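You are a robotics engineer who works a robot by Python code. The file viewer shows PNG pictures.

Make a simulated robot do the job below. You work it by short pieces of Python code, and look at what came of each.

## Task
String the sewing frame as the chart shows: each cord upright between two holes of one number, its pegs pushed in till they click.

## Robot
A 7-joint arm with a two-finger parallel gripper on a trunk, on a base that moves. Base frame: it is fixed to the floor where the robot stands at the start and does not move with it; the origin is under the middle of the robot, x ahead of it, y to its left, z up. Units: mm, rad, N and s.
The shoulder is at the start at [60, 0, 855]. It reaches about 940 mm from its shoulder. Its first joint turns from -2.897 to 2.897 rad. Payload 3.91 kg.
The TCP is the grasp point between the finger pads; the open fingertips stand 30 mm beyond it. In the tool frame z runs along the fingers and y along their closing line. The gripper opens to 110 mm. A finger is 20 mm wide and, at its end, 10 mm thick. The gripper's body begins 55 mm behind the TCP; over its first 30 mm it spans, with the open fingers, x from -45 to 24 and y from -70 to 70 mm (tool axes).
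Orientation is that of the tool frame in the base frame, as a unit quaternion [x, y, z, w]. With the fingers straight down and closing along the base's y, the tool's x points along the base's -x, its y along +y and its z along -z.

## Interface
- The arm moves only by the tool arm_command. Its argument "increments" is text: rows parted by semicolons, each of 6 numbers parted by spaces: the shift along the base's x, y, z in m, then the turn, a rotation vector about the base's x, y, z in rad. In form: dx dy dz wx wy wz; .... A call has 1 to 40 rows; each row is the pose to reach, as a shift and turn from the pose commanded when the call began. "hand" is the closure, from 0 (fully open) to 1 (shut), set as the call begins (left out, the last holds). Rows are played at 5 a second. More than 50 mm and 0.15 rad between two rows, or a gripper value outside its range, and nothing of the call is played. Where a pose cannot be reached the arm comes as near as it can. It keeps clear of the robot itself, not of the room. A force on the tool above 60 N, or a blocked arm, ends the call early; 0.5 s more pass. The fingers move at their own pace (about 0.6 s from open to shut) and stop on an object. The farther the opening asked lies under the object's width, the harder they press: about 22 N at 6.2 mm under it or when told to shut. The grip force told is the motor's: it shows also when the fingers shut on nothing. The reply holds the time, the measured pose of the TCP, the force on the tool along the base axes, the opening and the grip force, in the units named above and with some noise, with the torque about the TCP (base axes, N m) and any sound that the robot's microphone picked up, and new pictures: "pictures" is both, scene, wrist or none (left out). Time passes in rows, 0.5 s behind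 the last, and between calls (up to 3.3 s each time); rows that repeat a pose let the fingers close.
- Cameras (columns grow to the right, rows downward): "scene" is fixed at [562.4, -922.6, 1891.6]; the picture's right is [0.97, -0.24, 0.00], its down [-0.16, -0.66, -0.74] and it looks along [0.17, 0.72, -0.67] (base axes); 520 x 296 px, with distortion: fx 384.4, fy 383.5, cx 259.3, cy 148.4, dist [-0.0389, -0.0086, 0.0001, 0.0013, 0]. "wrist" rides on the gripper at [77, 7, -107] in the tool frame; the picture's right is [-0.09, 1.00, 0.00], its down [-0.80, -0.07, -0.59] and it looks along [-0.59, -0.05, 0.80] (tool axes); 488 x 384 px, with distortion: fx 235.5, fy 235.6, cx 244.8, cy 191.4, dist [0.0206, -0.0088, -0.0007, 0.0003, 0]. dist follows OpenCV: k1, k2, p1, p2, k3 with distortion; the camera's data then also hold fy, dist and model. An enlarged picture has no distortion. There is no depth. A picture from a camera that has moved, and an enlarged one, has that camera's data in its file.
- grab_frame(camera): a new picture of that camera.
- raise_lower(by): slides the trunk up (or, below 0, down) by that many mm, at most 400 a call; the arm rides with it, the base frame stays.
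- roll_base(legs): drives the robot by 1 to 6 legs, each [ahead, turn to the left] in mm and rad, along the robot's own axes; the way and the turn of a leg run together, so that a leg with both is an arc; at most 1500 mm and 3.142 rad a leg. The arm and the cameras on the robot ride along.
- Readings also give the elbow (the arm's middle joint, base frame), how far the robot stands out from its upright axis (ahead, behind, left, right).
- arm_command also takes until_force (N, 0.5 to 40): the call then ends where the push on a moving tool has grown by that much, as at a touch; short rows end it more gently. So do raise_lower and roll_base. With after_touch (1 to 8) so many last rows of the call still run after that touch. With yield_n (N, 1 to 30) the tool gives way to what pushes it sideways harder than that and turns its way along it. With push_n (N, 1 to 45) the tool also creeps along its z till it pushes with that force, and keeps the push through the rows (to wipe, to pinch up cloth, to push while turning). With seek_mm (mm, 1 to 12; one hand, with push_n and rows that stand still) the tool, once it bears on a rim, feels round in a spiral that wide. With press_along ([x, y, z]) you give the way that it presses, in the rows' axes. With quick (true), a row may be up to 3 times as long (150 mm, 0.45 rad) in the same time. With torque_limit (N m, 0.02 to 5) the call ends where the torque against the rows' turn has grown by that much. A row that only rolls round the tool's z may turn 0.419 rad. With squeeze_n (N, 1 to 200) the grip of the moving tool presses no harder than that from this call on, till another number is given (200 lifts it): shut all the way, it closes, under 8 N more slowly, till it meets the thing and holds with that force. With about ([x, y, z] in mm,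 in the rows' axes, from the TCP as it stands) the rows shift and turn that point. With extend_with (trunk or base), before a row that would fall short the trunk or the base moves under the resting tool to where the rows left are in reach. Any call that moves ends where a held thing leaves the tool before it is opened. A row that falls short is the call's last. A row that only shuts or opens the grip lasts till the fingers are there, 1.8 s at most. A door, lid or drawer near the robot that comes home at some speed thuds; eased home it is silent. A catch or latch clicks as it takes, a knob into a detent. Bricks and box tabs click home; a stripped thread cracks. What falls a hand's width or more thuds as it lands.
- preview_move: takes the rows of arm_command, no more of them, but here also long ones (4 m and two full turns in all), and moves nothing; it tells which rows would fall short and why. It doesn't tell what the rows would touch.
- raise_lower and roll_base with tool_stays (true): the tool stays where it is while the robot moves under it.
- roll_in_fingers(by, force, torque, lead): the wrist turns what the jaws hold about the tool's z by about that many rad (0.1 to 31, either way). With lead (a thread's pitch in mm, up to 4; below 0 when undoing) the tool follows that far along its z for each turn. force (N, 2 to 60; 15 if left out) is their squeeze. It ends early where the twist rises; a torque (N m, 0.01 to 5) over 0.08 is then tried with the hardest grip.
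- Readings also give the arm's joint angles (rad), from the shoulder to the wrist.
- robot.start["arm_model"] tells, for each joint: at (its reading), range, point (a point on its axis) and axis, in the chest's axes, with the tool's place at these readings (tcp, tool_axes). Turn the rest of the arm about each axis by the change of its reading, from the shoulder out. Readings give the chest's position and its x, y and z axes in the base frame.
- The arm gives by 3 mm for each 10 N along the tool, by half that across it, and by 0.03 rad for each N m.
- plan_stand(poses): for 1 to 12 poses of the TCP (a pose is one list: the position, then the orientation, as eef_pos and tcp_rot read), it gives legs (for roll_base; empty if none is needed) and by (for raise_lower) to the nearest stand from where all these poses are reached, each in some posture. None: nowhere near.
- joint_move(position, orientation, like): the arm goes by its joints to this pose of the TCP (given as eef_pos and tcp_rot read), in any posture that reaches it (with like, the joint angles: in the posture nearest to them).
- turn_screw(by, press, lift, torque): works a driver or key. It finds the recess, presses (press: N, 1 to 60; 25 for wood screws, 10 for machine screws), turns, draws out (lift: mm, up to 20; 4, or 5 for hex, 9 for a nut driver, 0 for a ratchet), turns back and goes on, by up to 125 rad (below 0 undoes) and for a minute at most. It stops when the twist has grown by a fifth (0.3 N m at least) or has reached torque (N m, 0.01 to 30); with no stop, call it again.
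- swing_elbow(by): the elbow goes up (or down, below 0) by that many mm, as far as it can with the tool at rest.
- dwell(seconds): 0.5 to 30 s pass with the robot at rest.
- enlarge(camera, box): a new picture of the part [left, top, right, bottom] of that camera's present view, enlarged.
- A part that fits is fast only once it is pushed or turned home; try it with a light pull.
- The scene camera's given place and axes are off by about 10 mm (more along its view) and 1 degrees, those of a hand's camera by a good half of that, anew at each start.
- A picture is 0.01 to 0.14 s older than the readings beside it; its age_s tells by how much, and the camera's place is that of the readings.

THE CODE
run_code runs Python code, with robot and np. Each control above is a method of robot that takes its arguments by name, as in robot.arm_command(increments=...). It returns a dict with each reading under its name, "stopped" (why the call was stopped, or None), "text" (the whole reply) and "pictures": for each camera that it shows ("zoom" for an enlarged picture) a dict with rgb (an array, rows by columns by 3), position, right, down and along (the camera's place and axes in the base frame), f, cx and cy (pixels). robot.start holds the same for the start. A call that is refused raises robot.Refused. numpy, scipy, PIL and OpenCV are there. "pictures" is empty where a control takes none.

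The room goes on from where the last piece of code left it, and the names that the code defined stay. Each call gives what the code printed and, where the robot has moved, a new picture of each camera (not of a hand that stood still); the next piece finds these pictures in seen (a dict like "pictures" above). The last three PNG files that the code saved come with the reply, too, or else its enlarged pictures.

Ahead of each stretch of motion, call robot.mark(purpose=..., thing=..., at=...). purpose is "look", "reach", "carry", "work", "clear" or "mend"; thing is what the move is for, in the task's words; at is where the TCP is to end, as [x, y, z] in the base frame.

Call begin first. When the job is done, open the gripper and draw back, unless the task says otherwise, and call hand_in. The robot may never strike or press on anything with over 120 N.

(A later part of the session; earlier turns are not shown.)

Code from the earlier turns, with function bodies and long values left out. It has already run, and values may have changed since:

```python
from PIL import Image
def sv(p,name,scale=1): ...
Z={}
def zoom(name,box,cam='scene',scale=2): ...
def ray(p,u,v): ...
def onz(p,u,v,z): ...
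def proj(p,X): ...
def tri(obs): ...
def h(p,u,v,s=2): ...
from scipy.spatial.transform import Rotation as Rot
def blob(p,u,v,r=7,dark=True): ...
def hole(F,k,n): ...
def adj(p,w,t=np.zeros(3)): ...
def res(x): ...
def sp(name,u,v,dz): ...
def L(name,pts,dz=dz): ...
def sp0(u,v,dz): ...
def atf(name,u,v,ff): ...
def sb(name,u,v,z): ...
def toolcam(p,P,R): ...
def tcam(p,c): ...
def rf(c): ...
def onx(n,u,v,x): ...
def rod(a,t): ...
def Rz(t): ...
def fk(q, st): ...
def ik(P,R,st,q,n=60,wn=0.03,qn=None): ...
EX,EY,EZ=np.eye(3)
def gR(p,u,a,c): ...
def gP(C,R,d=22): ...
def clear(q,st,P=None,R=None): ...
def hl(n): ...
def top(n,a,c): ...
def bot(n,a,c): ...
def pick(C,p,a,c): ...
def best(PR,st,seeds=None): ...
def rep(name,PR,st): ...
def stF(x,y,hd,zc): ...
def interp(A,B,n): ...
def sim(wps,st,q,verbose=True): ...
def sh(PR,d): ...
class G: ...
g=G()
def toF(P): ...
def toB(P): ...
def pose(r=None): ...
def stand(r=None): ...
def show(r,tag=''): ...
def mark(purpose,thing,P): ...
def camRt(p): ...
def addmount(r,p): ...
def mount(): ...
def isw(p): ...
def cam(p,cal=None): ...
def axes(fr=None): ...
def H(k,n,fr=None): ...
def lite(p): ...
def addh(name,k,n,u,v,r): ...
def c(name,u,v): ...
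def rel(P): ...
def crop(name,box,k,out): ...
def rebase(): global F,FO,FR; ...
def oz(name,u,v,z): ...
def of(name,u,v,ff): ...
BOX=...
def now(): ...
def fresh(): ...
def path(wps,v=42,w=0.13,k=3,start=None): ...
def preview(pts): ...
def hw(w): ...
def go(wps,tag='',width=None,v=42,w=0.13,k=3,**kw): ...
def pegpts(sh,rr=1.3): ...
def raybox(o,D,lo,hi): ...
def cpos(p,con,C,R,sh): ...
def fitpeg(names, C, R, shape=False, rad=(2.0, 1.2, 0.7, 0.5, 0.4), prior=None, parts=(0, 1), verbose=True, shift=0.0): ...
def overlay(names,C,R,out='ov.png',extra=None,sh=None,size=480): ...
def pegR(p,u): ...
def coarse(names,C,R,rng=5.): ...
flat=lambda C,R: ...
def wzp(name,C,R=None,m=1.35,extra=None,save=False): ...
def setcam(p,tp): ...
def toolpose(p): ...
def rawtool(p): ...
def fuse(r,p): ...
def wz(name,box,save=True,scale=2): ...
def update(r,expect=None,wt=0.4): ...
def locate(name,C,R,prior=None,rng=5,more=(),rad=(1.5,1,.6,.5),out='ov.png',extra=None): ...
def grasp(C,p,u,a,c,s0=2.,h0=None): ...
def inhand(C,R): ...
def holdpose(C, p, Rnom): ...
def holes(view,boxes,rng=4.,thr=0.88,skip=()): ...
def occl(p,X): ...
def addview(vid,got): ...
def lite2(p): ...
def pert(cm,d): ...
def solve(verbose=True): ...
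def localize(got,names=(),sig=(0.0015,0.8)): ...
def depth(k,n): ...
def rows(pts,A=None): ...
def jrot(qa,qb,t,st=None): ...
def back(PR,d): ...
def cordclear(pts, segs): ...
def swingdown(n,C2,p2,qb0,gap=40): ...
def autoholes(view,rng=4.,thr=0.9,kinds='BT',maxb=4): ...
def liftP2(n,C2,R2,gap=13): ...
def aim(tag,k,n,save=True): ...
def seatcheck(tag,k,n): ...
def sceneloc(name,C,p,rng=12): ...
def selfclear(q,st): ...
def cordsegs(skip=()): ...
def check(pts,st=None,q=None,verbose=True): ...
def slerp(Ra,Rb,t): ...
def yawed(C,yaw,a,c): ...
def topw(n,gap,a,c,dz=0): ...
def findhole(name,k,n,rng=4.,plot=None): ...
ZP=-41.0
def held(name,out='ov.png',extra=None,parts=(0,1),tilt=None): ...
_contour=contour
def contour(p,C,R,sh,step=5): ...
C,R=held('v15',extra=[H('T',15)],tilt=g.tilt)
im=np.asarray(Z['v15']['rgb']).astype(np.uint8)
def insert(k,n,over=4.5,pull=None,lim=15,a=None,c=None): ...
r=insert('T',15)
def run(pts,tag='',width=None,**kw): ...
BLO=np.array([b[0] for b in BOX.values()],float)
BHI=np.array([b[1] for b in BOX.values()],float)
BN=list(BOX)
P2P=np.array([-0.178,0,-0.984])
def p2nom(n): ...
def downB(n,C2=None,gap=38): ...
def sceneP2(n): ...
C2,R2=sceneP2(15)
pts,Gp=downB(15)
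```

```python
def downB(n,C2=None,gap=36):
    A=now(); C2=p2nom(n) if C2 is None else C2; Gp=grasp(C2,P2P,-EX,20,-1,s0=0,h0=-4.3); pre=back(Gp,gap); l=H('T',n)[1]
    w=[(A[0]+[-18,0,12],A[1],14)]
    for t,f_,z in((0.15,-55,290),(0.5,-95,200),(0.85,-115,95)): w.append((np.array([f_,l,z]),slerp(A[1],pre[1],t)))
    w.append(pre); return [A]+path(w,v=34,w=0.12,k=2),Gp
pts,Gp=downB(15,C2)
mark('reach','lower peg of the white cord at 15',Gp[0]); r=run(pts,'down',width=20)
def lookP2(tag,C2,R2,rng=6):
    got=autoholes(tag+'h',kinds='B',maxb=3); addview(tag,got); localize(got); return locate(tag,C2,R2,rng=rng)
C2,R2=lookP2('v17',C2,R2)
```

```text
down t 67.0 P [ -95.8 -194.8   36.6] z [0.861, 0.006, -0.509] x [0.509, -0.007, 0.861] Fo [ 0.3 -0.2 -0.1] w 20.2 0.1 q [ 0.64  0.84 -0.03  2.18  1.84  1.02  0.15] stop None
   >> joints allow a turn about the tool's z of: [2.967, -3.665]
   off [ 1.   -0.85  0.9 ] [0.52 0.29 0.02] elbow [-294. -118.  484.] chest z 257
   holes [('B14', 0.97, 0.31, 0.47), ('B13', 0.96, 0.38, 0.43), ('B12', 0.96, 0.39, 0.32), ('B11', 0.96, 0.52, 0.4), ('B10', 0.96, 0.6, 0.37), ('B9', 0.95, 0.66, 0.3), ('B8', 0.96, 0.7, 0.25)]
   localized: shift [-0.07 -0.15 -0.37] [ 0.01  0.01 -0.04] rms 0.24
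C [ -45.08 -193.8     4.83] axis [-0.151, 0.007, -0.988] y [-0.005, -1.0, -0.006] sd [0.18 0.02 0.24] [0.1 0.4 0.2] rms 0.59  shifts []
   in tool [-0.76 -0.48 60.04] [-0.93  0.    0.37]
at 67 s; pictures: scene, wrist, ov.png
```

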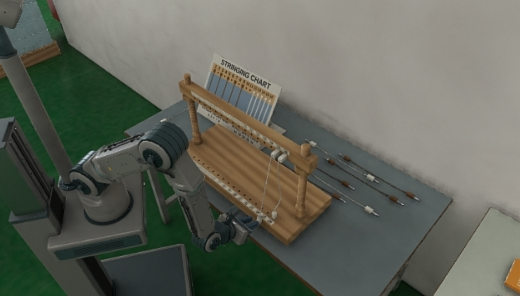

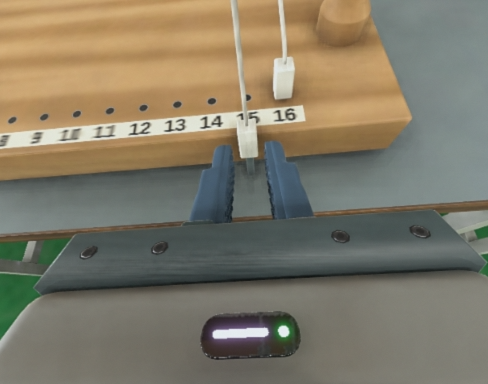

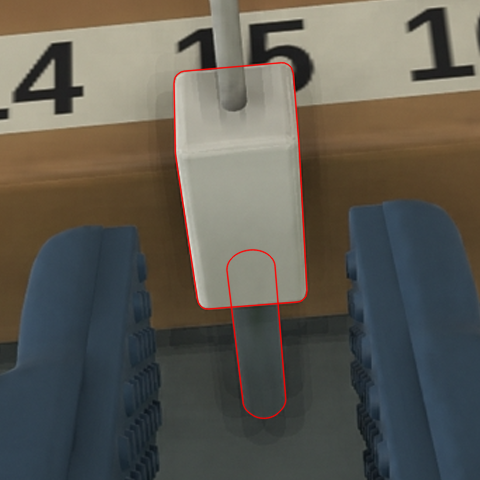

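```python
Cs=H('B',16)+14*EZ; up=lambda C,R: np.r_[R[0,0]/0.005,R[1,0]/0.005]
Cs2,Rs2=locate('v17n',Cs,pegR(-EZ,-EX),up,rng=2,out='ov2.png'); print('bias',Cs2-Cs)
C_,R_=fitpeg(['v17n'],Cs2,Rs2,shape=True,parts=(0,),prior=lambda C,R:np.r_[up(C,R),(C[0]-Cs[0])/0.05],rad=(.8,.5,.4)); print(C_-Cs)
zoom('s17',[225,195,311.7,244.3])
C2,R2=fitpeg(['v17','s17'],C2,R2,shift=1.0)
```

```text
C [  -0.05 -224.8    16.13] axis [0.0, -0.002, -1.0] y [0.011, -1.0, 0.002] sd [0.26 0.05 0.22] [0.1 0.3 0.2] rms 0.27  shifts []
   in tool [32.11 30.4  92.94] [-0.86  0.01  0.51]
bias [0.56 0.13 0.54]
C [  -0.61 -224.7    16.64] axis [-0.002, -0.002, -1.0] y [0.008, -1.0, 0.002] sd [0.05 0.02 0.06] [0.1 0.3 0.3] rms 0.25 [27.69 13.91 30.05  6.25] shifts []
[-0.    0.23  1.06]
s17 (295, 520, 3) {'f': 2284.8, 'cx': 206.2, 'cy': -278.0}
C [ -45.04 -193.79    4.8 ] axis [-0.157, 0.008, -0.988] y [-0.004, -1.0, -0.007] sd [0.15 0.02 0.21] [0.  0.2 0.2] rms 0.51  shifts [0.31 0.45]
at 67 s; pictures: ov2.png, s17.png
```

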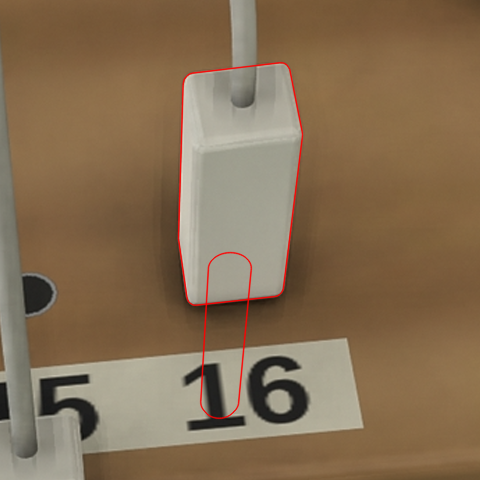

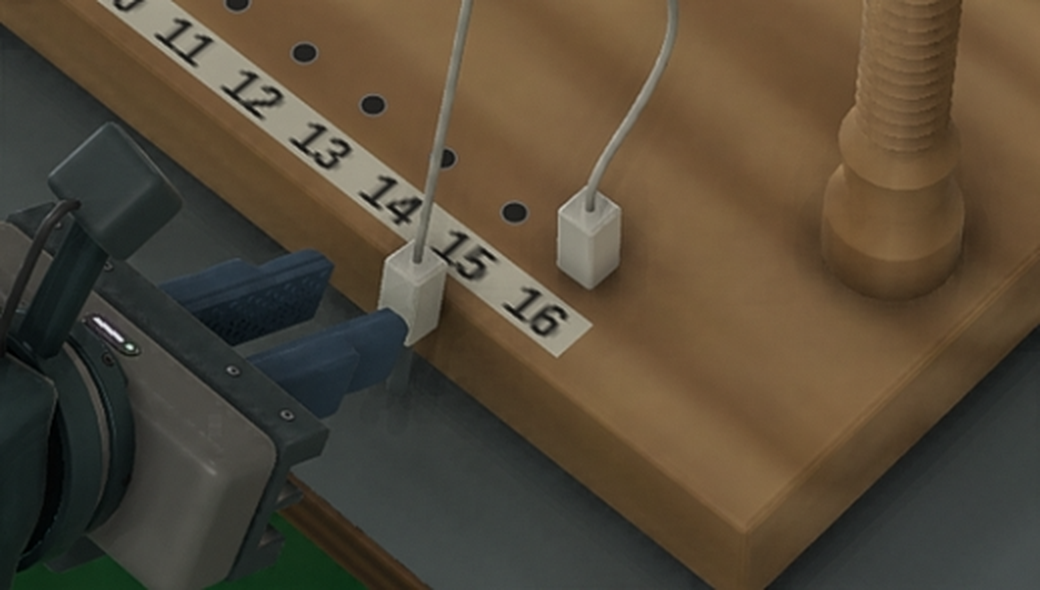

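```python
def ontoP2(tag,C2,R2):
    p=R2[:,0]*0.5+P2P*0.5; p[1]=R2[1,0]
    Gp=grasp(C2,p,-EX,20,-1,s0=0,h0=-4.0); r=go([Gp],'onto P2',v=16,k=2,width=24)
    C2,R2=lookP2(tag,C2,R2,rng=3); print('   residual',grasp(C2,p,-EX,20,-1,s0=0,h0=-4.0)[0]-now()[0]); return C2,R2
C2,R2=ontoP2('v18',C2,R2)
assert abs((now()[1].T@(C2-now()[0]))[1])<3
pts,tg=liftP2(15,C2,R2); check(pts)
mark('carry','lower peg to base hole 15',tg[0]); r=run(pts,'lift P2',width=0)
C,R=aim('v19','B',15)
```

```text
onto P2 t 68.2 P [ -67.5 -193.9   18.3] z [0.871, 0.001, -0.492] x [0.492, -0.002, 0.871] Fo [0.4 0.4 0.4] w 24.2 0.2 q [0.6  0.9  0.   2.13 1.92 1.02 0.12] stop None
   >> joints allow a turn about the tool's z of: [4.363, -3.84]
   off [-0.43 -0.01 -0.84] [-0.3  -0.14  0.03] elbow [-275. -125.  464.] chest z 257
   holes [('B14', 0.97, -0.09, 0.01), ('B13', 0.97, -0.09, -0.02), ('B12', 0.96, -0.16, -0.12), ('B11', 0.96, -0.09, -0.03), ('B10', 0.96, -0.1, -0.05), ('B9', 0.95, -0.13, -0.05)]
   localized: shift [0.01 0.1  0.  ] [ 0.01 -0.   -0.01] rms 0.23
C [ -44.94 -193.8     4.56] axis [-0.155, 0.006, -0.988] y [-0.004, -1.0, -0.005] sd [0.12 0.02 0.19] [0.1 0.3 0.2] rms 0.31  shifts []
   in tool [-1.03  0.04 26.4 ] [-0.94 -0.    0.35]
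   residual [ 0.34 -0.1   0.27]
rows 10 q [0.63 0.86 0.11 2.12 1.96 1.07 0.13] err 0 margin 0.40 dq 0.04 q6min 1.01 self 130 (75, 'hand(-31, -58, -69)', 'board')
lift P2 t 70.8 P [ -25.1 -195.7   68.5] z [0.937, -0.004, -0.35] x [0.35, 0.003, 0.937] Fo [ 0.1 -0.2 -0.4] w 13.1 22.4 q [0.6  0.85 0.08 2.11 1.96 1.09 0.15] stop None
   >> joints allow a turn about the tool's z of: [4.363, -3.84]
   off [-0.3  -1.04 -0.17] [-0.05  0.01 -0.11] elbow [-280. -116.  478.] chest z 257
   holes [('B15', 0.95, 0.04, -0.21), ('B13', 0.96, 0.04, -0.21), ('B12', 0.96, -0.01, -0.18), ('B11', 0.96, 0.02, -0.08), ('B10', 0.96, -0.01, -0.04), ('B9', 0.96, -0.05, -0.04), ('B8', 0.95, -0.11, -0.01)]
   localized: shift [ 0.15 -0.09  0.11] [ 0.   -0.01  0.06] rms 0.25
C [  -0.75 -195.87   58.39] axis [0.002, -0.003, -1.0] y [-0.001, -1.0, 0.003] sd [0.27 0.02 0.29] [0.1 0.3 0.2] rms 0.46  shifts []
   in tool [-1.21 -0.07 26.38] [-0.94 -0.    0.35] tip [  -0.67 -196.02   14.39]
   hole-tip [  0.09   1.09 -12.8 ] tilt deg [ 0.2   0.11 -0.  ]
at 71 s; pictures: scene, wrist, ov.png
```

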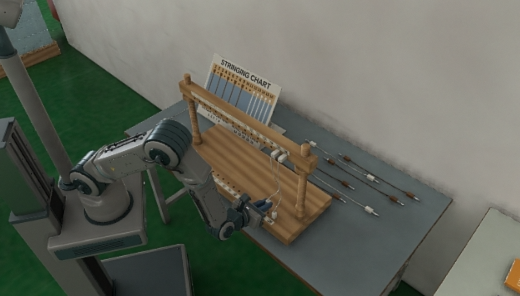

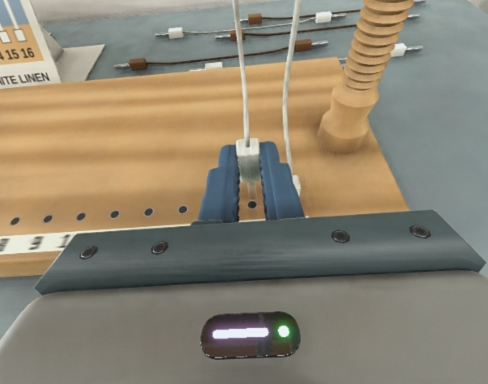

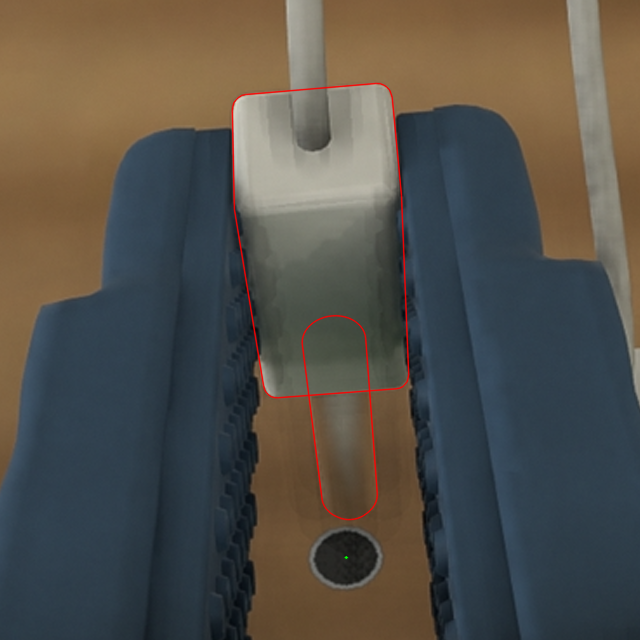

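```python
def insert(k,n,over=4.0,pull=None,lim=16,dopull=True):
    pull=pull or (3.3 if k=='T' else 2.0)
    d=axes()[:,0] if k=='T' else -EZ; Hh=H(k,n); Rt=now()[1]
    y=axes()[:,1]*np.sign(Rt[:,1]@axes()[:,1]); Rt=Rot.from_rotvec(np.cross(Rt[:,1],y)).as_matrix()@Rt
    at=lambda dep: holdpose(Hh-d*(44-dep),d,Rt); g.at=at
    cur=(now()[0]+now()[1]@(g.hC+44*g.hR[:,0])-Hh)@d
    mark('work','push the peg into %s hole %d'%('top' if k=='T' else 'base',n),at(30)[0])
    ds=list(np.linspace(cur,-3,max(2,int(np.ceil((-3-cur)/4.5)))+1)[1:])+[0,3,7,12,17,22,26,30,30+over]+([30+over,30.5,30-pull] if dopull else [])
    pts=[at(x) for x in ds]
    r=run(pts,'insert %s%d'%(k,n),until_force=lim); g.tp=g.meas; setcam(g.img,g.tp); depth(k,n)
    g.cmd=None if r['stopped'] else pts[-1]; g.inspts=pts
    return r
r=insert('B',15,over=3.5,dopull=False)
seatcheck('v20','B',15)
```

```text
insert B15 t 73.5 P [ -25.1 -194.6   27.1] z [0.938, -0.0, -0.347] x [0.347, -0.001, 0.938] Fo [0.4 0.5 9.2] w 13.1 22.1 q [0.6  0.97 0.07 2.06 1.98 1.12 0.08] stop None
   >> joints allow a turn about the tool's z of: [4.363, -3.84] | heard: snap
   off [-0.89  0.45  4.15] [ 0.09 -0.41  0.01] elbow [-267. -135.  441.] chest z 257
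   depth 29.2 lateral [-0.51  0.54  0.  ]
   holes [('B13', 0.96, 0.68, -0.34), ('B12', 0.96, 0.73, -0.43), ('B11', 0.96, 0.88, -0.35), ('B10', 0.96, 0.92, -0.35)]
   localized: shift [ 0.57 -0.53 -0.27] [-0.03 -0.01 -0.01] rms 0.34
   seat depth 29.76
at 74 s; pictures: scene, wrist, ov.png
```

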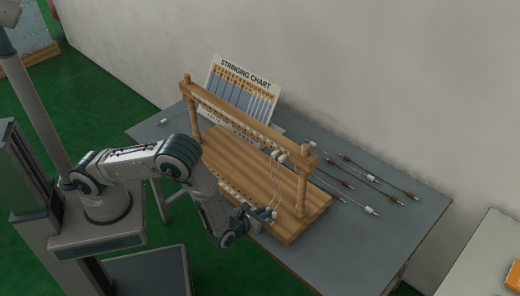

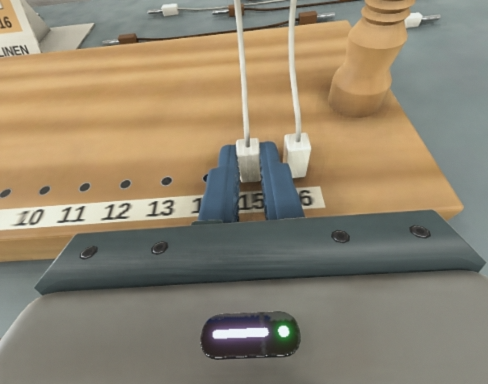

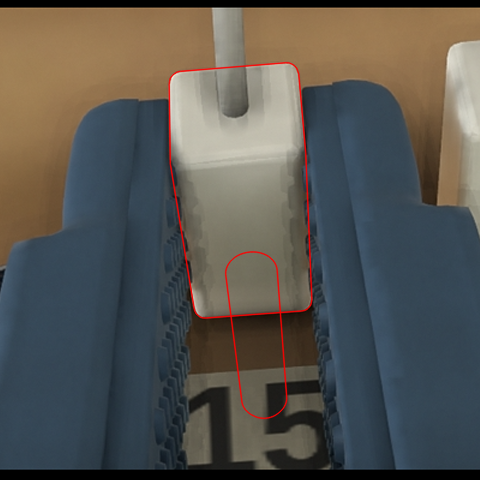

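```python
def seated(tag,k,n,out=None):
    d=axes()[:,0] if k=='T' else -EZ; C=H(k,n)-d*14; R=pegR(d,EZ if k=='T' else -EX); wzp(tag,C,R,m=1.2)
    C,R=fitpeg([tag],C,R,parts=(0,),prior=lambda C1,R1:np.r_[np.cross(R1[:,0],d)/0.01,np.cross(C1-H(k,n),d)/0.25],rad=(1.5,1,.6,.4),verbose=False)
    if out: overlay([tag],C,R,out)
    dep=(C+44*R[:,0]-H(k,n))@d; print('   %s%d depth %.2f'%(k,n,dep),(C-H(k,n)).round(2)); return dep
seated('x','B',16,'ov2.png'); seated('x','B',15)
pts=[g.at(30.5),g.at(28.0)]; r=run(pts,'pull'); g.tp=g.meas; setcam(g.img,g.tp); g.cmd=pts[-1]
got=autoholes('v21h',maxb=2); localize(got); seated('x','B',16); seated('x','B',15)
```

```text
B16 depth 29.22 [ 0.19  0.04 14.78]
   B15 depth 29.73 [-0.13 -0.08 14.27]
pull t 74.2 P [ -24.7 -194.5   27.5] z [0.934, -0.002, -0.357] x [0.357, -0.002, 0.934] Fo [-0.9 -0.7 -5.7] w 13.1 22.1 q [0.6  0.96 0.07 2.07 1.99 1.1  0.08] stop None
   >> joints allow a turn about the tool's z of: [4.363, -3.84]
   off [-0.05  0.69 -0.87] [ 0.1   0.23 -0.15] elbow [-271. -133.  448.] chest z 257
   holes [('B13', 0.96, 0.9, 0.15), ('B12', 0.96, 0.99, 0.08), ('B11', 0.96, 1.18, 0.18), ('B10', 0.96, 1.26, 0.2)]
   localized: shift [ 0.2  -0.68 -0.41] [-0.03  0.    0.  ] rms 0.35
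   B16 depth 29.26 [ 0.2   0.11 14.74]
   B15 depth 29.49 [-0.   -0.05 14.51]
at 74 s; pictures: scene, wrist, ov2.png
```

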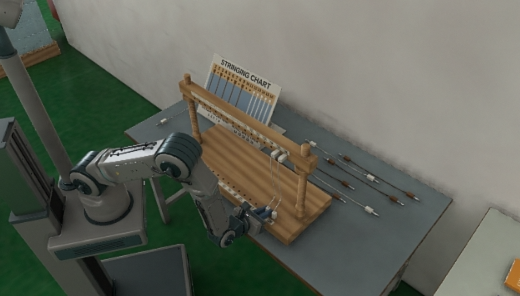

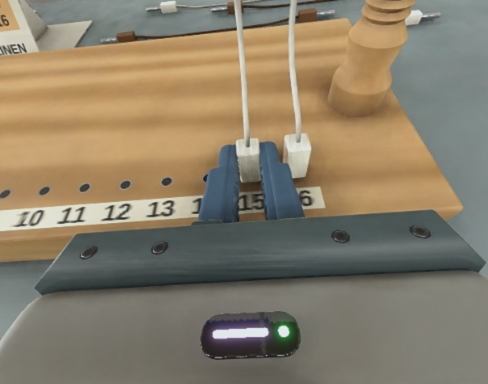

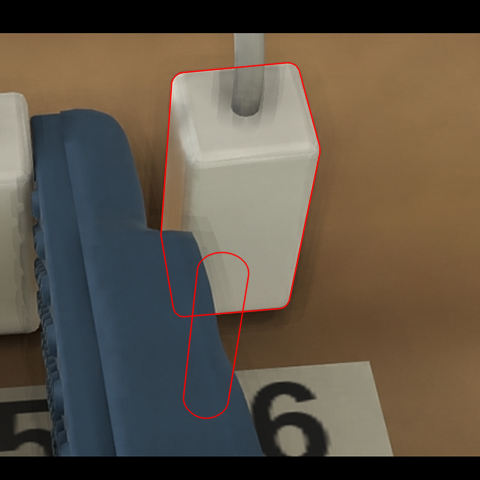

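```python
STRUNG=[16,15]
Cn,Rn=sceneloc('s14',(83,570),-EX); overlay(['s14'],Cn,Rn,'ov2.png')
A=now(); qa=np.array(g.last['joint angles'])
Gn=grasp(Cn,Rn[:,0],EZ,20,1,s0=1.5,h0=-1.0); pre=back(Gn,55)
qb,e=ik(*pre,stand(),[-1.1,1.1,0,1.0,0,1.2,-0.6],wn=0.01); print(qb,e)
w=[(*back(A,32),16)]
for t,P_ in((0.2,[-90,-120,70]),(0.4,[-80,40,95]),(0.6,[-70,240,105]),(0.8,[-20,440,95]),(0.95,[70,550,60])): w.append((np.array(P_,float),jrot(qa,qb,t)))
w.append(pre); pts=[A]+path(w,v=44,w=0.14,k=2); q=check(pts); preview(pts); print(cordclear(pts[4:],cordsegs()))
q=check(path([Gn],v=20,start=pre),q=q)
```

```text
C [ 79.57 563.44 -41.  ] axis [-1.0, 0.001, 0.0] y [-0.001, -1.0, 0.0] sd [0.18 0.19 0.1 ] [0.2 0.2 1.2] rms 0.22  shifts []
[-1.19  1.22 -0.08  0.8   0.27  1.42  0.51] 3.597077734146806e-13
rows 29 q [-1.1   1.23  0.14  0.8   0.06  1.4   0.59] err 0 margin 0.28 dq 0.24 q6min 0.88 self 90 (-50, 'fore', 'postL')
preview: every row is in reach
(25, 0, (5, 19, 25))
rows 6 q [-1.11  1.26  0.14  0.9   0.07  1.27  0.59] err 0 margin 0.61 dq 0.04 q6min 1.27 self 263 (61, 'fore', 'bar')
at 74 s; pictures: scene, wrist, ov2.png
```

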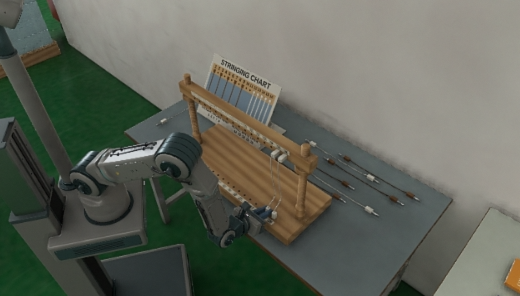

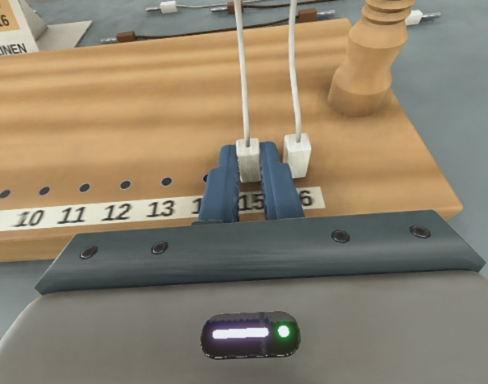

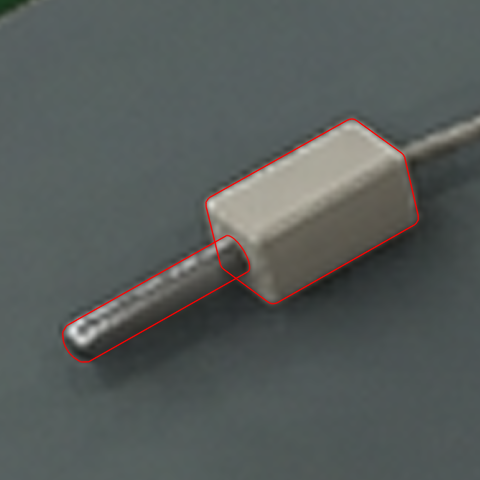

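```python
def yR(yaw,a,c=1): return gR(Rz(np.radians(yaw))@EX,EZ,a,c)
w=[(*back(A,32),16),(np.array([-85,-120,65.]),yR(15,52)),(np.array([-80,40,90.]),yR(45,35)),(np.array([-80,240,95.]),yR(90,20)),(np.array([-50,450,85.]),yR(135,15)),(np.array([50,555,55.]),yR(170,17)),pre]
pts=[A]+path(w,v=44,w=0.14,k=2); q=check(pts); preview(pts); print(cordclear(pts[4:],cordsegs()))
```

```text
rows 30 q [-1.07  1.23  0.22  0.8  -0.01  1.4   0.62] err 0 margin 0.07 dq 0.23 q6min 0.46 self 44 (21, 'fore', 'toppegs')
preview: every row is in reach
(30, 0, (5, 19, 25))
at 74 s; pictures: scene, wrist
```

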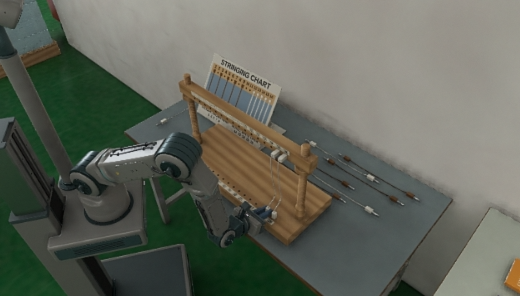

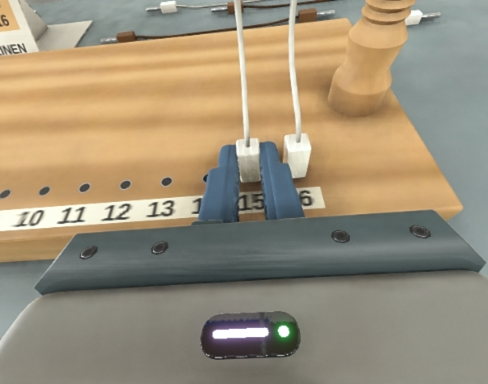

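```python
def setboxes():
    global BLO,BHI,BN
    for k in [k for k in BOX if k.startswith(('toppeg','botpeg'))]: del BOX[k]
    for n in STRUNG:
        l=H('T',n)[1]; BOX['toppeg%d'%n]=([15,l-8,266],[48,l+8,286]); BOX['botpeg%d'%n]=([-8,l-8,0],[8,l+8,32])
    BLO=np.array([b[0] for b in BOX.values()],float);BHI=np.array([b[1] for b in BOX.values()],float);BN=list(BOX)
setboxes(); check(pts)
mark('reach','peg of the third white cord',Gn[0]); r=run(pts,'to We',width=20)
Cn,Rn=locate('v22',Cn,Rn,flat,rng=8)
```

```text
rows 30 q [-1.07  1.23  0.22  0.8  -0.01  1.4   0.62] err 0 margin 0.07 dq 0.23 q6min 0.46 self 44 (24, 'hand(-31, 58, -95)', 'postL')
to We t 80.7 P [105.9 564.4  37.7] z [-0.342, -0.006, -0.94] x [-0.94, 0.003, 0.342] Fo [-0.2 -0.3 -0.1] w 19.7 0.0 q [-1.07  1.23  0.23  0.8  -0.02  1.41  0.63] stop None
   >> joints allow a turn about the tool's z of: [2.618, -3.84]
   off [-1.29  1.65  0.33] [-0.31 -0.05  0.06] elbow [-86. 360. 350.] chest z 257
C [ 79.36 563.67 -40.88] axis [-1.0, 0.002, 0.0] y [-0.002, -1.0, 0.0] sd [0.04 0.03 0.35] [0.2 0.2 0.1] rms 0.27  shifts []
   in tool [-1.89 -0.73 83.41] [0.94 0.   0.34]
at 81 s; pictures: scene, wrist, ov.png
```

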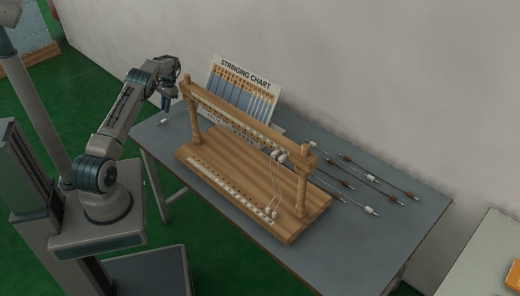

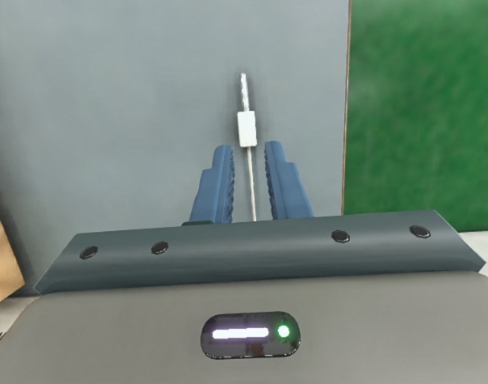

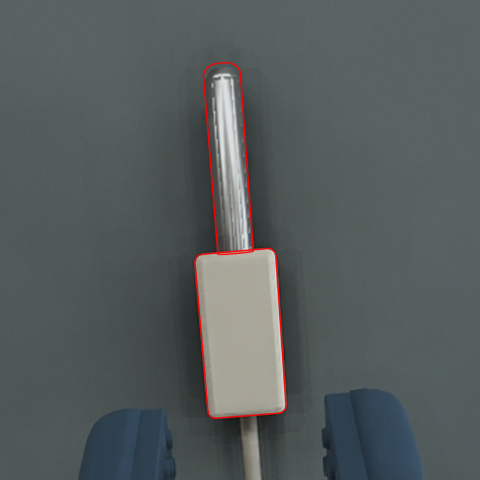

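```python
def ontoP1(tag,Cn,Rn,a,clr=2.3):
    h0=-7+clr+10*np.sin(np.radians(a)); Cn=Cn.copy(); Cn[2]=0.6*Cn[2]+0.4*ZP
    Gn=grasp(Cn,Rn[:,0],EZ,a,1,s0=1.5,h0=h0); r=go([Gn],'onto peg',v=22,k=2,width=26)
    Cn,Rn=locate(tag,Cn,Rn,flat,rng=3); print('   residual',grasp(Cn,Rn[:,0],EZ,a,1,s0=1.5,h0=h0)[0]-now()[0])
    inhand(Cn,Rn); g.dy=g.hC[1]; g.hC[1]=0
    a_=g.hR[:,0].copy(); a_[1]=0; a_/=np.linalg.norm(a_); g.hR=pegR(a_,g.hR[:,2]*[1,0,1]); g.tilt=a_; g.hC0=g.hC.copy()
    return Cn,Rn
Cn,Rn=ontoP1('v23',Cn,Rn,20)
A=now()
w=[(A[0]+[-3,0,30],A[1]),yawed([45,560,130],172,20,1),yawed([-5,530,255],145,20,1),yawed([-55,450,302],110,20,1),yawed([-70,250,305],65,20,1),yawed([-52,-120,298],5,20,1),(*topw(14,52,20,1,6),22),(*topw(14,30,20,1),12),(*topw(14,17,20,1),12)]
pts=[A,A]+path(w,v=42,w=0.14,k=5); check(pts); preview(pts)
```

```text
onto peg t 82.0 P [ 89.4 564.2 -15.8] z [-0.341, 0.006, -0.94] x [-0.94, -0.001, 0.341] Fo [-0.1 -0.3  0.5] w 26.2 0.0 q [-1.07  1.26  0.23  0.91 -0.02  1.27  0.62] stop None
   >> joints allow a turn about the tool's z of: [2.618, -4.014]
   off [ 1.02  0.33 -1.53] [ 0.38 -0.05  0.08] elbow [-82. 359. 338.] chest z 257
C [ 79.43 564.51 -41.81] axis [-1.0, 0.004, -0.0] y [-0.004, -1.0, -0.0] sd [0.06 0.02 0.26] [0.2 0.2 0.1] rms 0.24  shifts []
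   in tool [-0.06  0.4  28.16] [0.94 0.   0.34]
   residual [-0.8   0.55  0.43]
rows 39 q [-0.18  0.27 -0.53  1.8   0.5   0.94  2.  ] err 0 margin 0.36 dq 0.10 q6min 0.94 self 162 (48, 'hand(-31, 58, -69)', 'postL')
preview: every row is in reach
at 82 s; pictures: scene, wrist, ov.png
```

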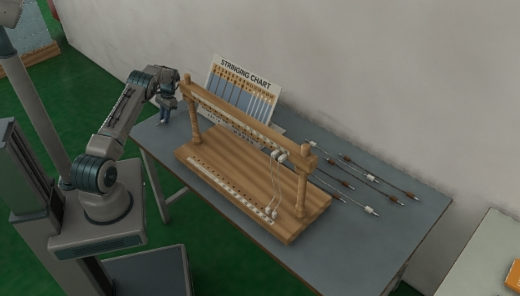

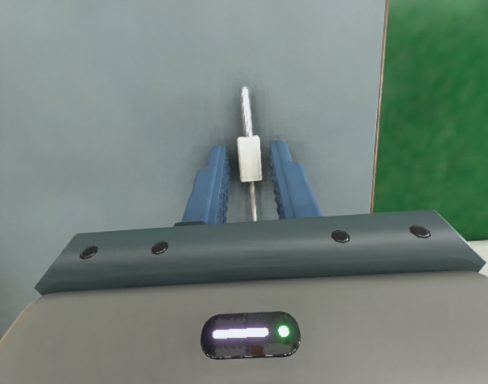

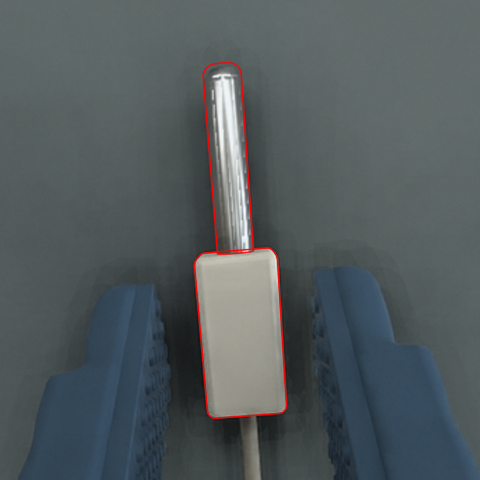

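```python
def aimB(tag,n,cal=True):
    got=autoholes(tag+'t',kinds='T',thr=0.85,maxb=3)+autoholes(tag+'b',kinds='B',maxb=2); addview(tag,got); localize(got); Z.pop(tag,None)
    P,Rt=now();C=P+Rt@g.hC;R=Rt@g.hR; a0=g.tilt; u0=np.cross(a0,EY); wzp(tag,C,R,m=1.3,extra=[H('T',n)])
    base=lambda C1,R1: np.r_[(Rt.T@R1[:,0])[1]/0.01,(Rt.T@R1[:,2])[1]/0.004,np.cross(Rt.T@R1[:,0],a0)[1]/0.002]
    g.nosides=True
    C1,R1=fitpeg([tag],C,R,prior=base,rad=(.8,.5,.4,.3),verbose=False); print('   free fit: offset from pick %.2f'%((Rt.T@(C1-P)-g.hC0)@u0))
    C,R=fitpeg([tag],C,R,prior=lambda C1,R1:np.r_[base(C1,R1),((Rt.T@(C1-P)-g.hC0)@u0)/0.12],rad=(.8,.5,.4,.3)); g.nosides=False
    overlay([tag],C,R,extra=[H('T',n)],size=700); inhand(C,R); print('   in tool',g.hC.round(2),'was',g.hC0.round(2))
    print('   hole-tip',(axes().T@(H('T',n)-(C+44*R[:,0]))).round(2),'tilt deg',(np.cross(R[:,0],axes()[:,0])*57.3).round(2)); return C,R
mark('carry','third white cord to top hole 14',pts[-1][0]); r=run(pts,'carry',width=0)
C,R=aimB('v24',14)
```

```text
carry t 90.4 P [ -23.  -166.2  303. ] z [0.343, 0.004, -0.939] x [0.939, -0.003, 0.343] Fo [ 0.1  0.  -0.3] w 13.0 22.2 q [-0.2   0.27 -0.56  1.79  0.52  0.95  1.98] stop None
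   >> joints allow a turn about the tool's z of: [1.396, -5.236]
   off [ 0.3  -0.73  0.53] [ 0.2  -0.1   0.05] elbow [-282.  104.  614.] chest z 257
   holes [('T14', 0.91, 0.57, -0.49), ('T13', 0.92, 0.64, -0.49), ('T12', 0.91, 0.81, -0.79), ('T11', 0.9, 0.91, -0.76)]
   holes [('B13', 0.99, 0.75, -0.34), ('B12', 0.98, 0.75, -0.34), ('B11', 0.99, 0.76, -0.34), ('B10', 0.99, 0.76, -0.34), ('B9', 0.99, 0.72, -0.32), ('B8', 0.97, 0.67, -0.43), ('B7', 0.97, 0.65, -0.41), ('B6', 0.96, 0.64, -0.37), ('B5', 0.96, 0.64, -0.35), ('B4', 0.96, 0.64, -0.34), ('B3', 0.96, 0.63, -0.34)]
   localized: shift [ 0.06 -0.54  0.22] [-0.03 -0.04 -0.02] rms 0.29
   free fit: offset from pick 2.05
C [ -13.67 -166.17  275.37] axis [1.0, 0.013, 0.002] y [-0.013, 1.0, 0.001] sd [0.04 0.1  0.22] [0.3 0.1 0.2] rms 1.45  shifts []
   in tool [-0.75  0.18 29.47] was [-0.06  0.   28.16]
   hole-tip [16.82  0.63  0.71] tilt deg [ 0.    0.09 -0.82]
at 91 s; pictures: scene, wrist, ov.png
```

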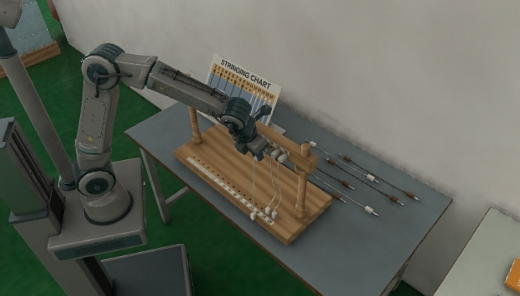

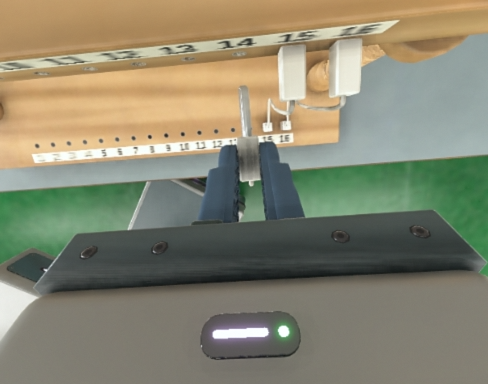

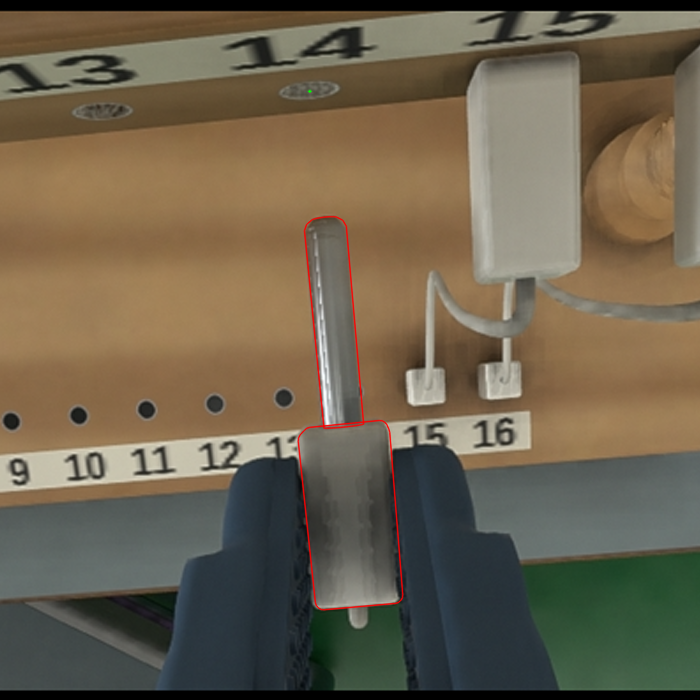

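```python
P,Rt=now(); a0=g.tilt; u0=np.cross(a0,EY)
base=lambda C1,R1: np.r_[(Rt.T@R1[:,0])[1]/0.01,(Rt.T@R1[:,2])[1]/0.004,np.cross(Rt.T@R1[:,0],a0)[1]/0.002]
g.nosides=True
C1,R1=fitpeg(['v24'],P+Rt@g.hC0,Rt@g.hR,shape=True,prior=lambda C1,R1:np.r_[base(C1,R1),((Rt.T@(C1-P)-g.hC0)@u0)/0.01],rad=(.8,.5,.4,.3)); g.nosides=False
print(Rt.T@(C1-P))
overlay(['v24'],C1,R1,'ov.png',sh=g.sh,size=1000)
p=Z['v23']; P3,R3=toolpose(p); C3,R3p=fitpeg(['v23'],Cn,Rn,shape=True,prior=lambda C,R:np.r_[flat(C,R),(C[2]-Cn[2])/0.01],rad=(.8,.5,.4,.3))
print(R3.T@(C3-P3)); overlay(['v23'],C3,R3p,'ov2.png',sh=g.sh,size=1000)
```

```text
C [ -13.27 -166.13  276.84] axis [1.0, 0.007, 0.002] y [-0.007, 1.0, 0.002] sd [0.07 0.06 0.01] [0.2 0.1 0.1] rms 0.75 [28.04 13.33 29.42  5.65] shifts []
[ 0.13  0.15 28.23]
C [ 79.43 564.5  -41.81] axis [-1.0, 0.002, 0.0] y [-0.002, -1.0, 0.001] sd [0.04 0.02 0.01] [0.2 0.2 0.1] rms 0.49 [27.77 13.97 28.59  6.18] shifts []
[-0.06  0.34 28.15]
at 91 s; pictures: ov.png, ov2.png
```

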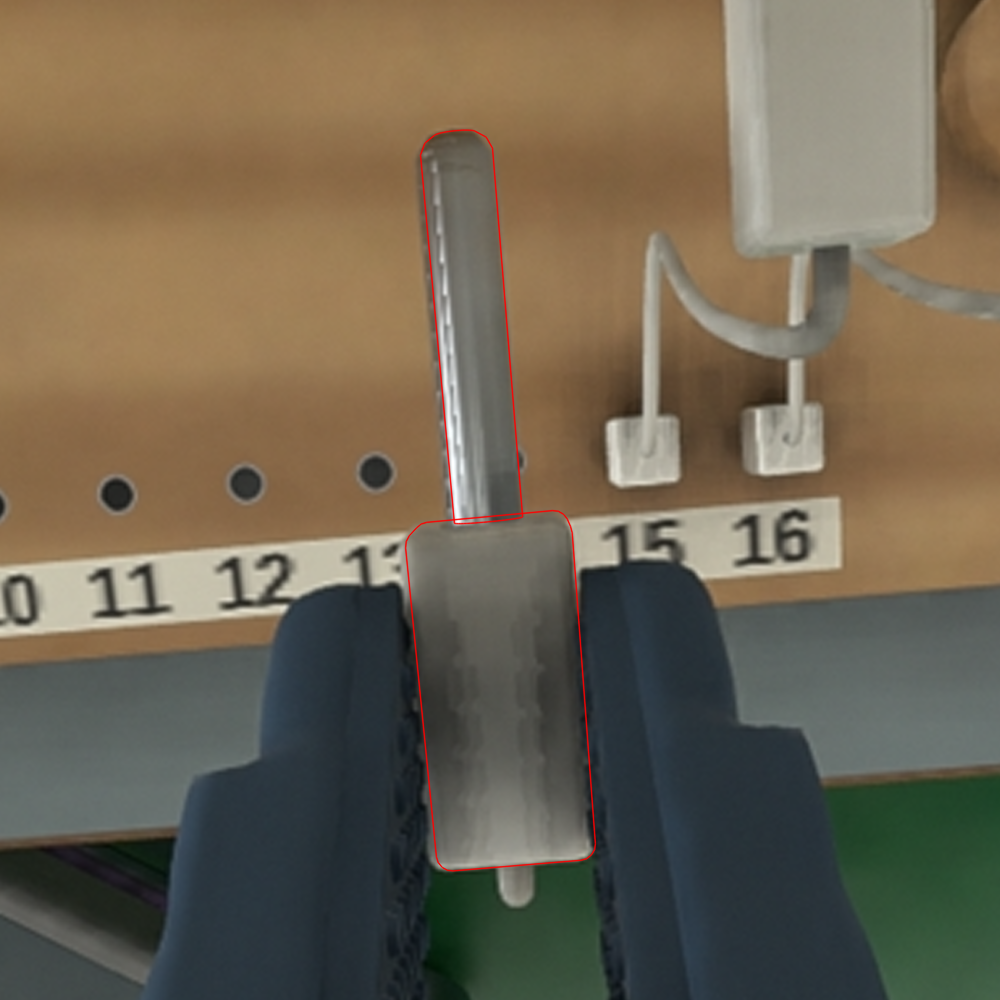

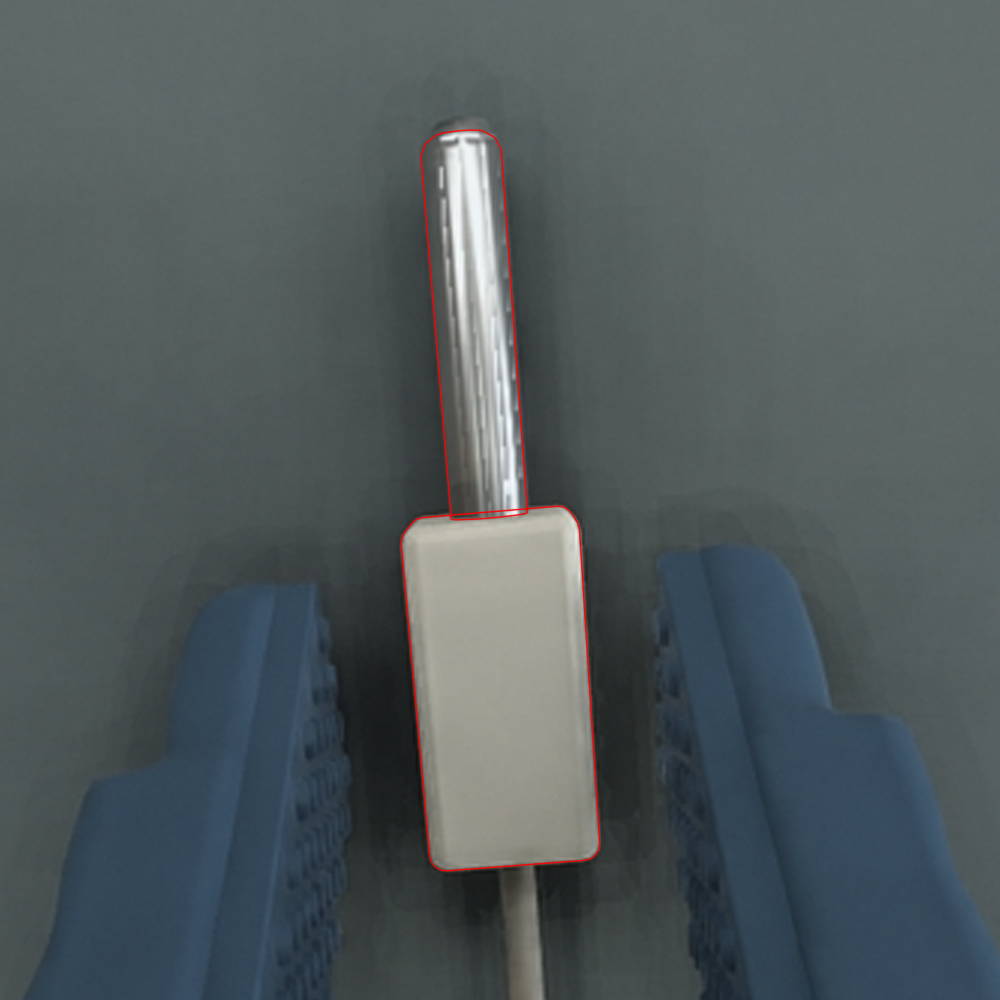

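```python
SH=np.array([27.88,13.95,29.8,6.25])
def fitB(tag,n):
    P,Rt=now();C=P+Rt@g.hC0;a0=g.tilt;R=Rt@pegR(a0,g.hR[:,2]*[1,0,1]); u0=np.cross(a0,EY)
    base=lambda C1,R1: np.r_[(Rt.T@R1[:,0])[1]/0.002,(Rt.T@R1[:,2])[1]/0.002,np.cross(Rt.T@R1[:,0],a0)[1]/0.001,(Rt.T@(C1-P))[1]/0.1]
    g.nosides=True
    C1,R1=fitpeg([tag],C,R,parts=(0,),prior=base,rad=(.8,.5,.4,.3),verbose=False); print('   free fit: offset from pick %.2f'%((Rt.T@(C1-P)-g.hC0)@u0))
    C,R=fitpeg([tag],C,R,parts=(0,),prior=lambda C1,R1:np.r_[base(C1,R1),((Rt.T@(C1-P)-g.hC0)@u0)/0.01],rad=(.8,.5,.4,.3),verbose=False); g.nosides=False
    overlay([tag],C,R,extra=[H('T',n)],size=600); inhand(C,R); print('   in tool',g.hC.round(2),'was',g.hC0.round(2))
    print('   hole-tip',(axes().T@(H('T',n)-(C+44*R[:,0]))).round(2),'tilt deg',(np.cross(R[:,0],axes()[:,0])*57.3).round(2)); return C,R
def aimB(tag,n):
    got=autoholes(tag+'t',kinds='T',thr=0.85,maxb=3)+autoholes(tag+'b',kinds='B',maxb=2); addview(tag,got); localize(got); Z.pop(tag,None)
    P,Rt=now(); wzp(tag,P+Rt@g.hC,Rt@g.hR,m=1.3,extra=[H('T',n)]); return fitB(tag,n)
C,R=fitB('v24',14)
r=insert('T',14,pull=3.0)
zoom('s17',[215,190,301.7,239.3]); C2,R2=sceneP2(14); overlay(['s17'],C2,R2,'ov2.png')
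```

```text
free fit: offset from pick 0.14
   in tool [ 0.14 -0.29 28.23] was [-0.06  0.   28.16]
   hole-tip [16.41  0.75 -0.8 ] tilt deg [ 0.    0.14 -0.05]
insert T14 t 94.5 P [  22.8 -165.1  303.7] z [0.347, -0.004, -0.938] x [0.938, -0.005, 0.347] Fo [ 4.5 -1.9 -0.3] w 13.0 22.2 q [-0.26  0.36 -0.58  1.69  0.56  0.97  2.04] stop None
   >> joints allow a turn about the tool's z of: [1.047, -6.283] | heard: snap
   off [2.61 0.43 0.69] [-0.13 -0.27 -0.29] elbow [-252.  103.  602.] chest z 257
   depth 29.7 lateral [0.   0.1  0.94]
s17 (295, 520, 3) {'f': 2284.8, 'cx': 265.8, 'cy': -248.1}
C [ -44.39 -164.32    3.54] axis [-0.163, -0.009, -0.987] y [-0.008, -1.0, 0.011] sd [0.48 0.52 0.95] [0.6 0.7 1.6] rms 0.22  shifts []
at 95 s; pictures: scene, wrist, ov.png, s17.png, ov2.png
```

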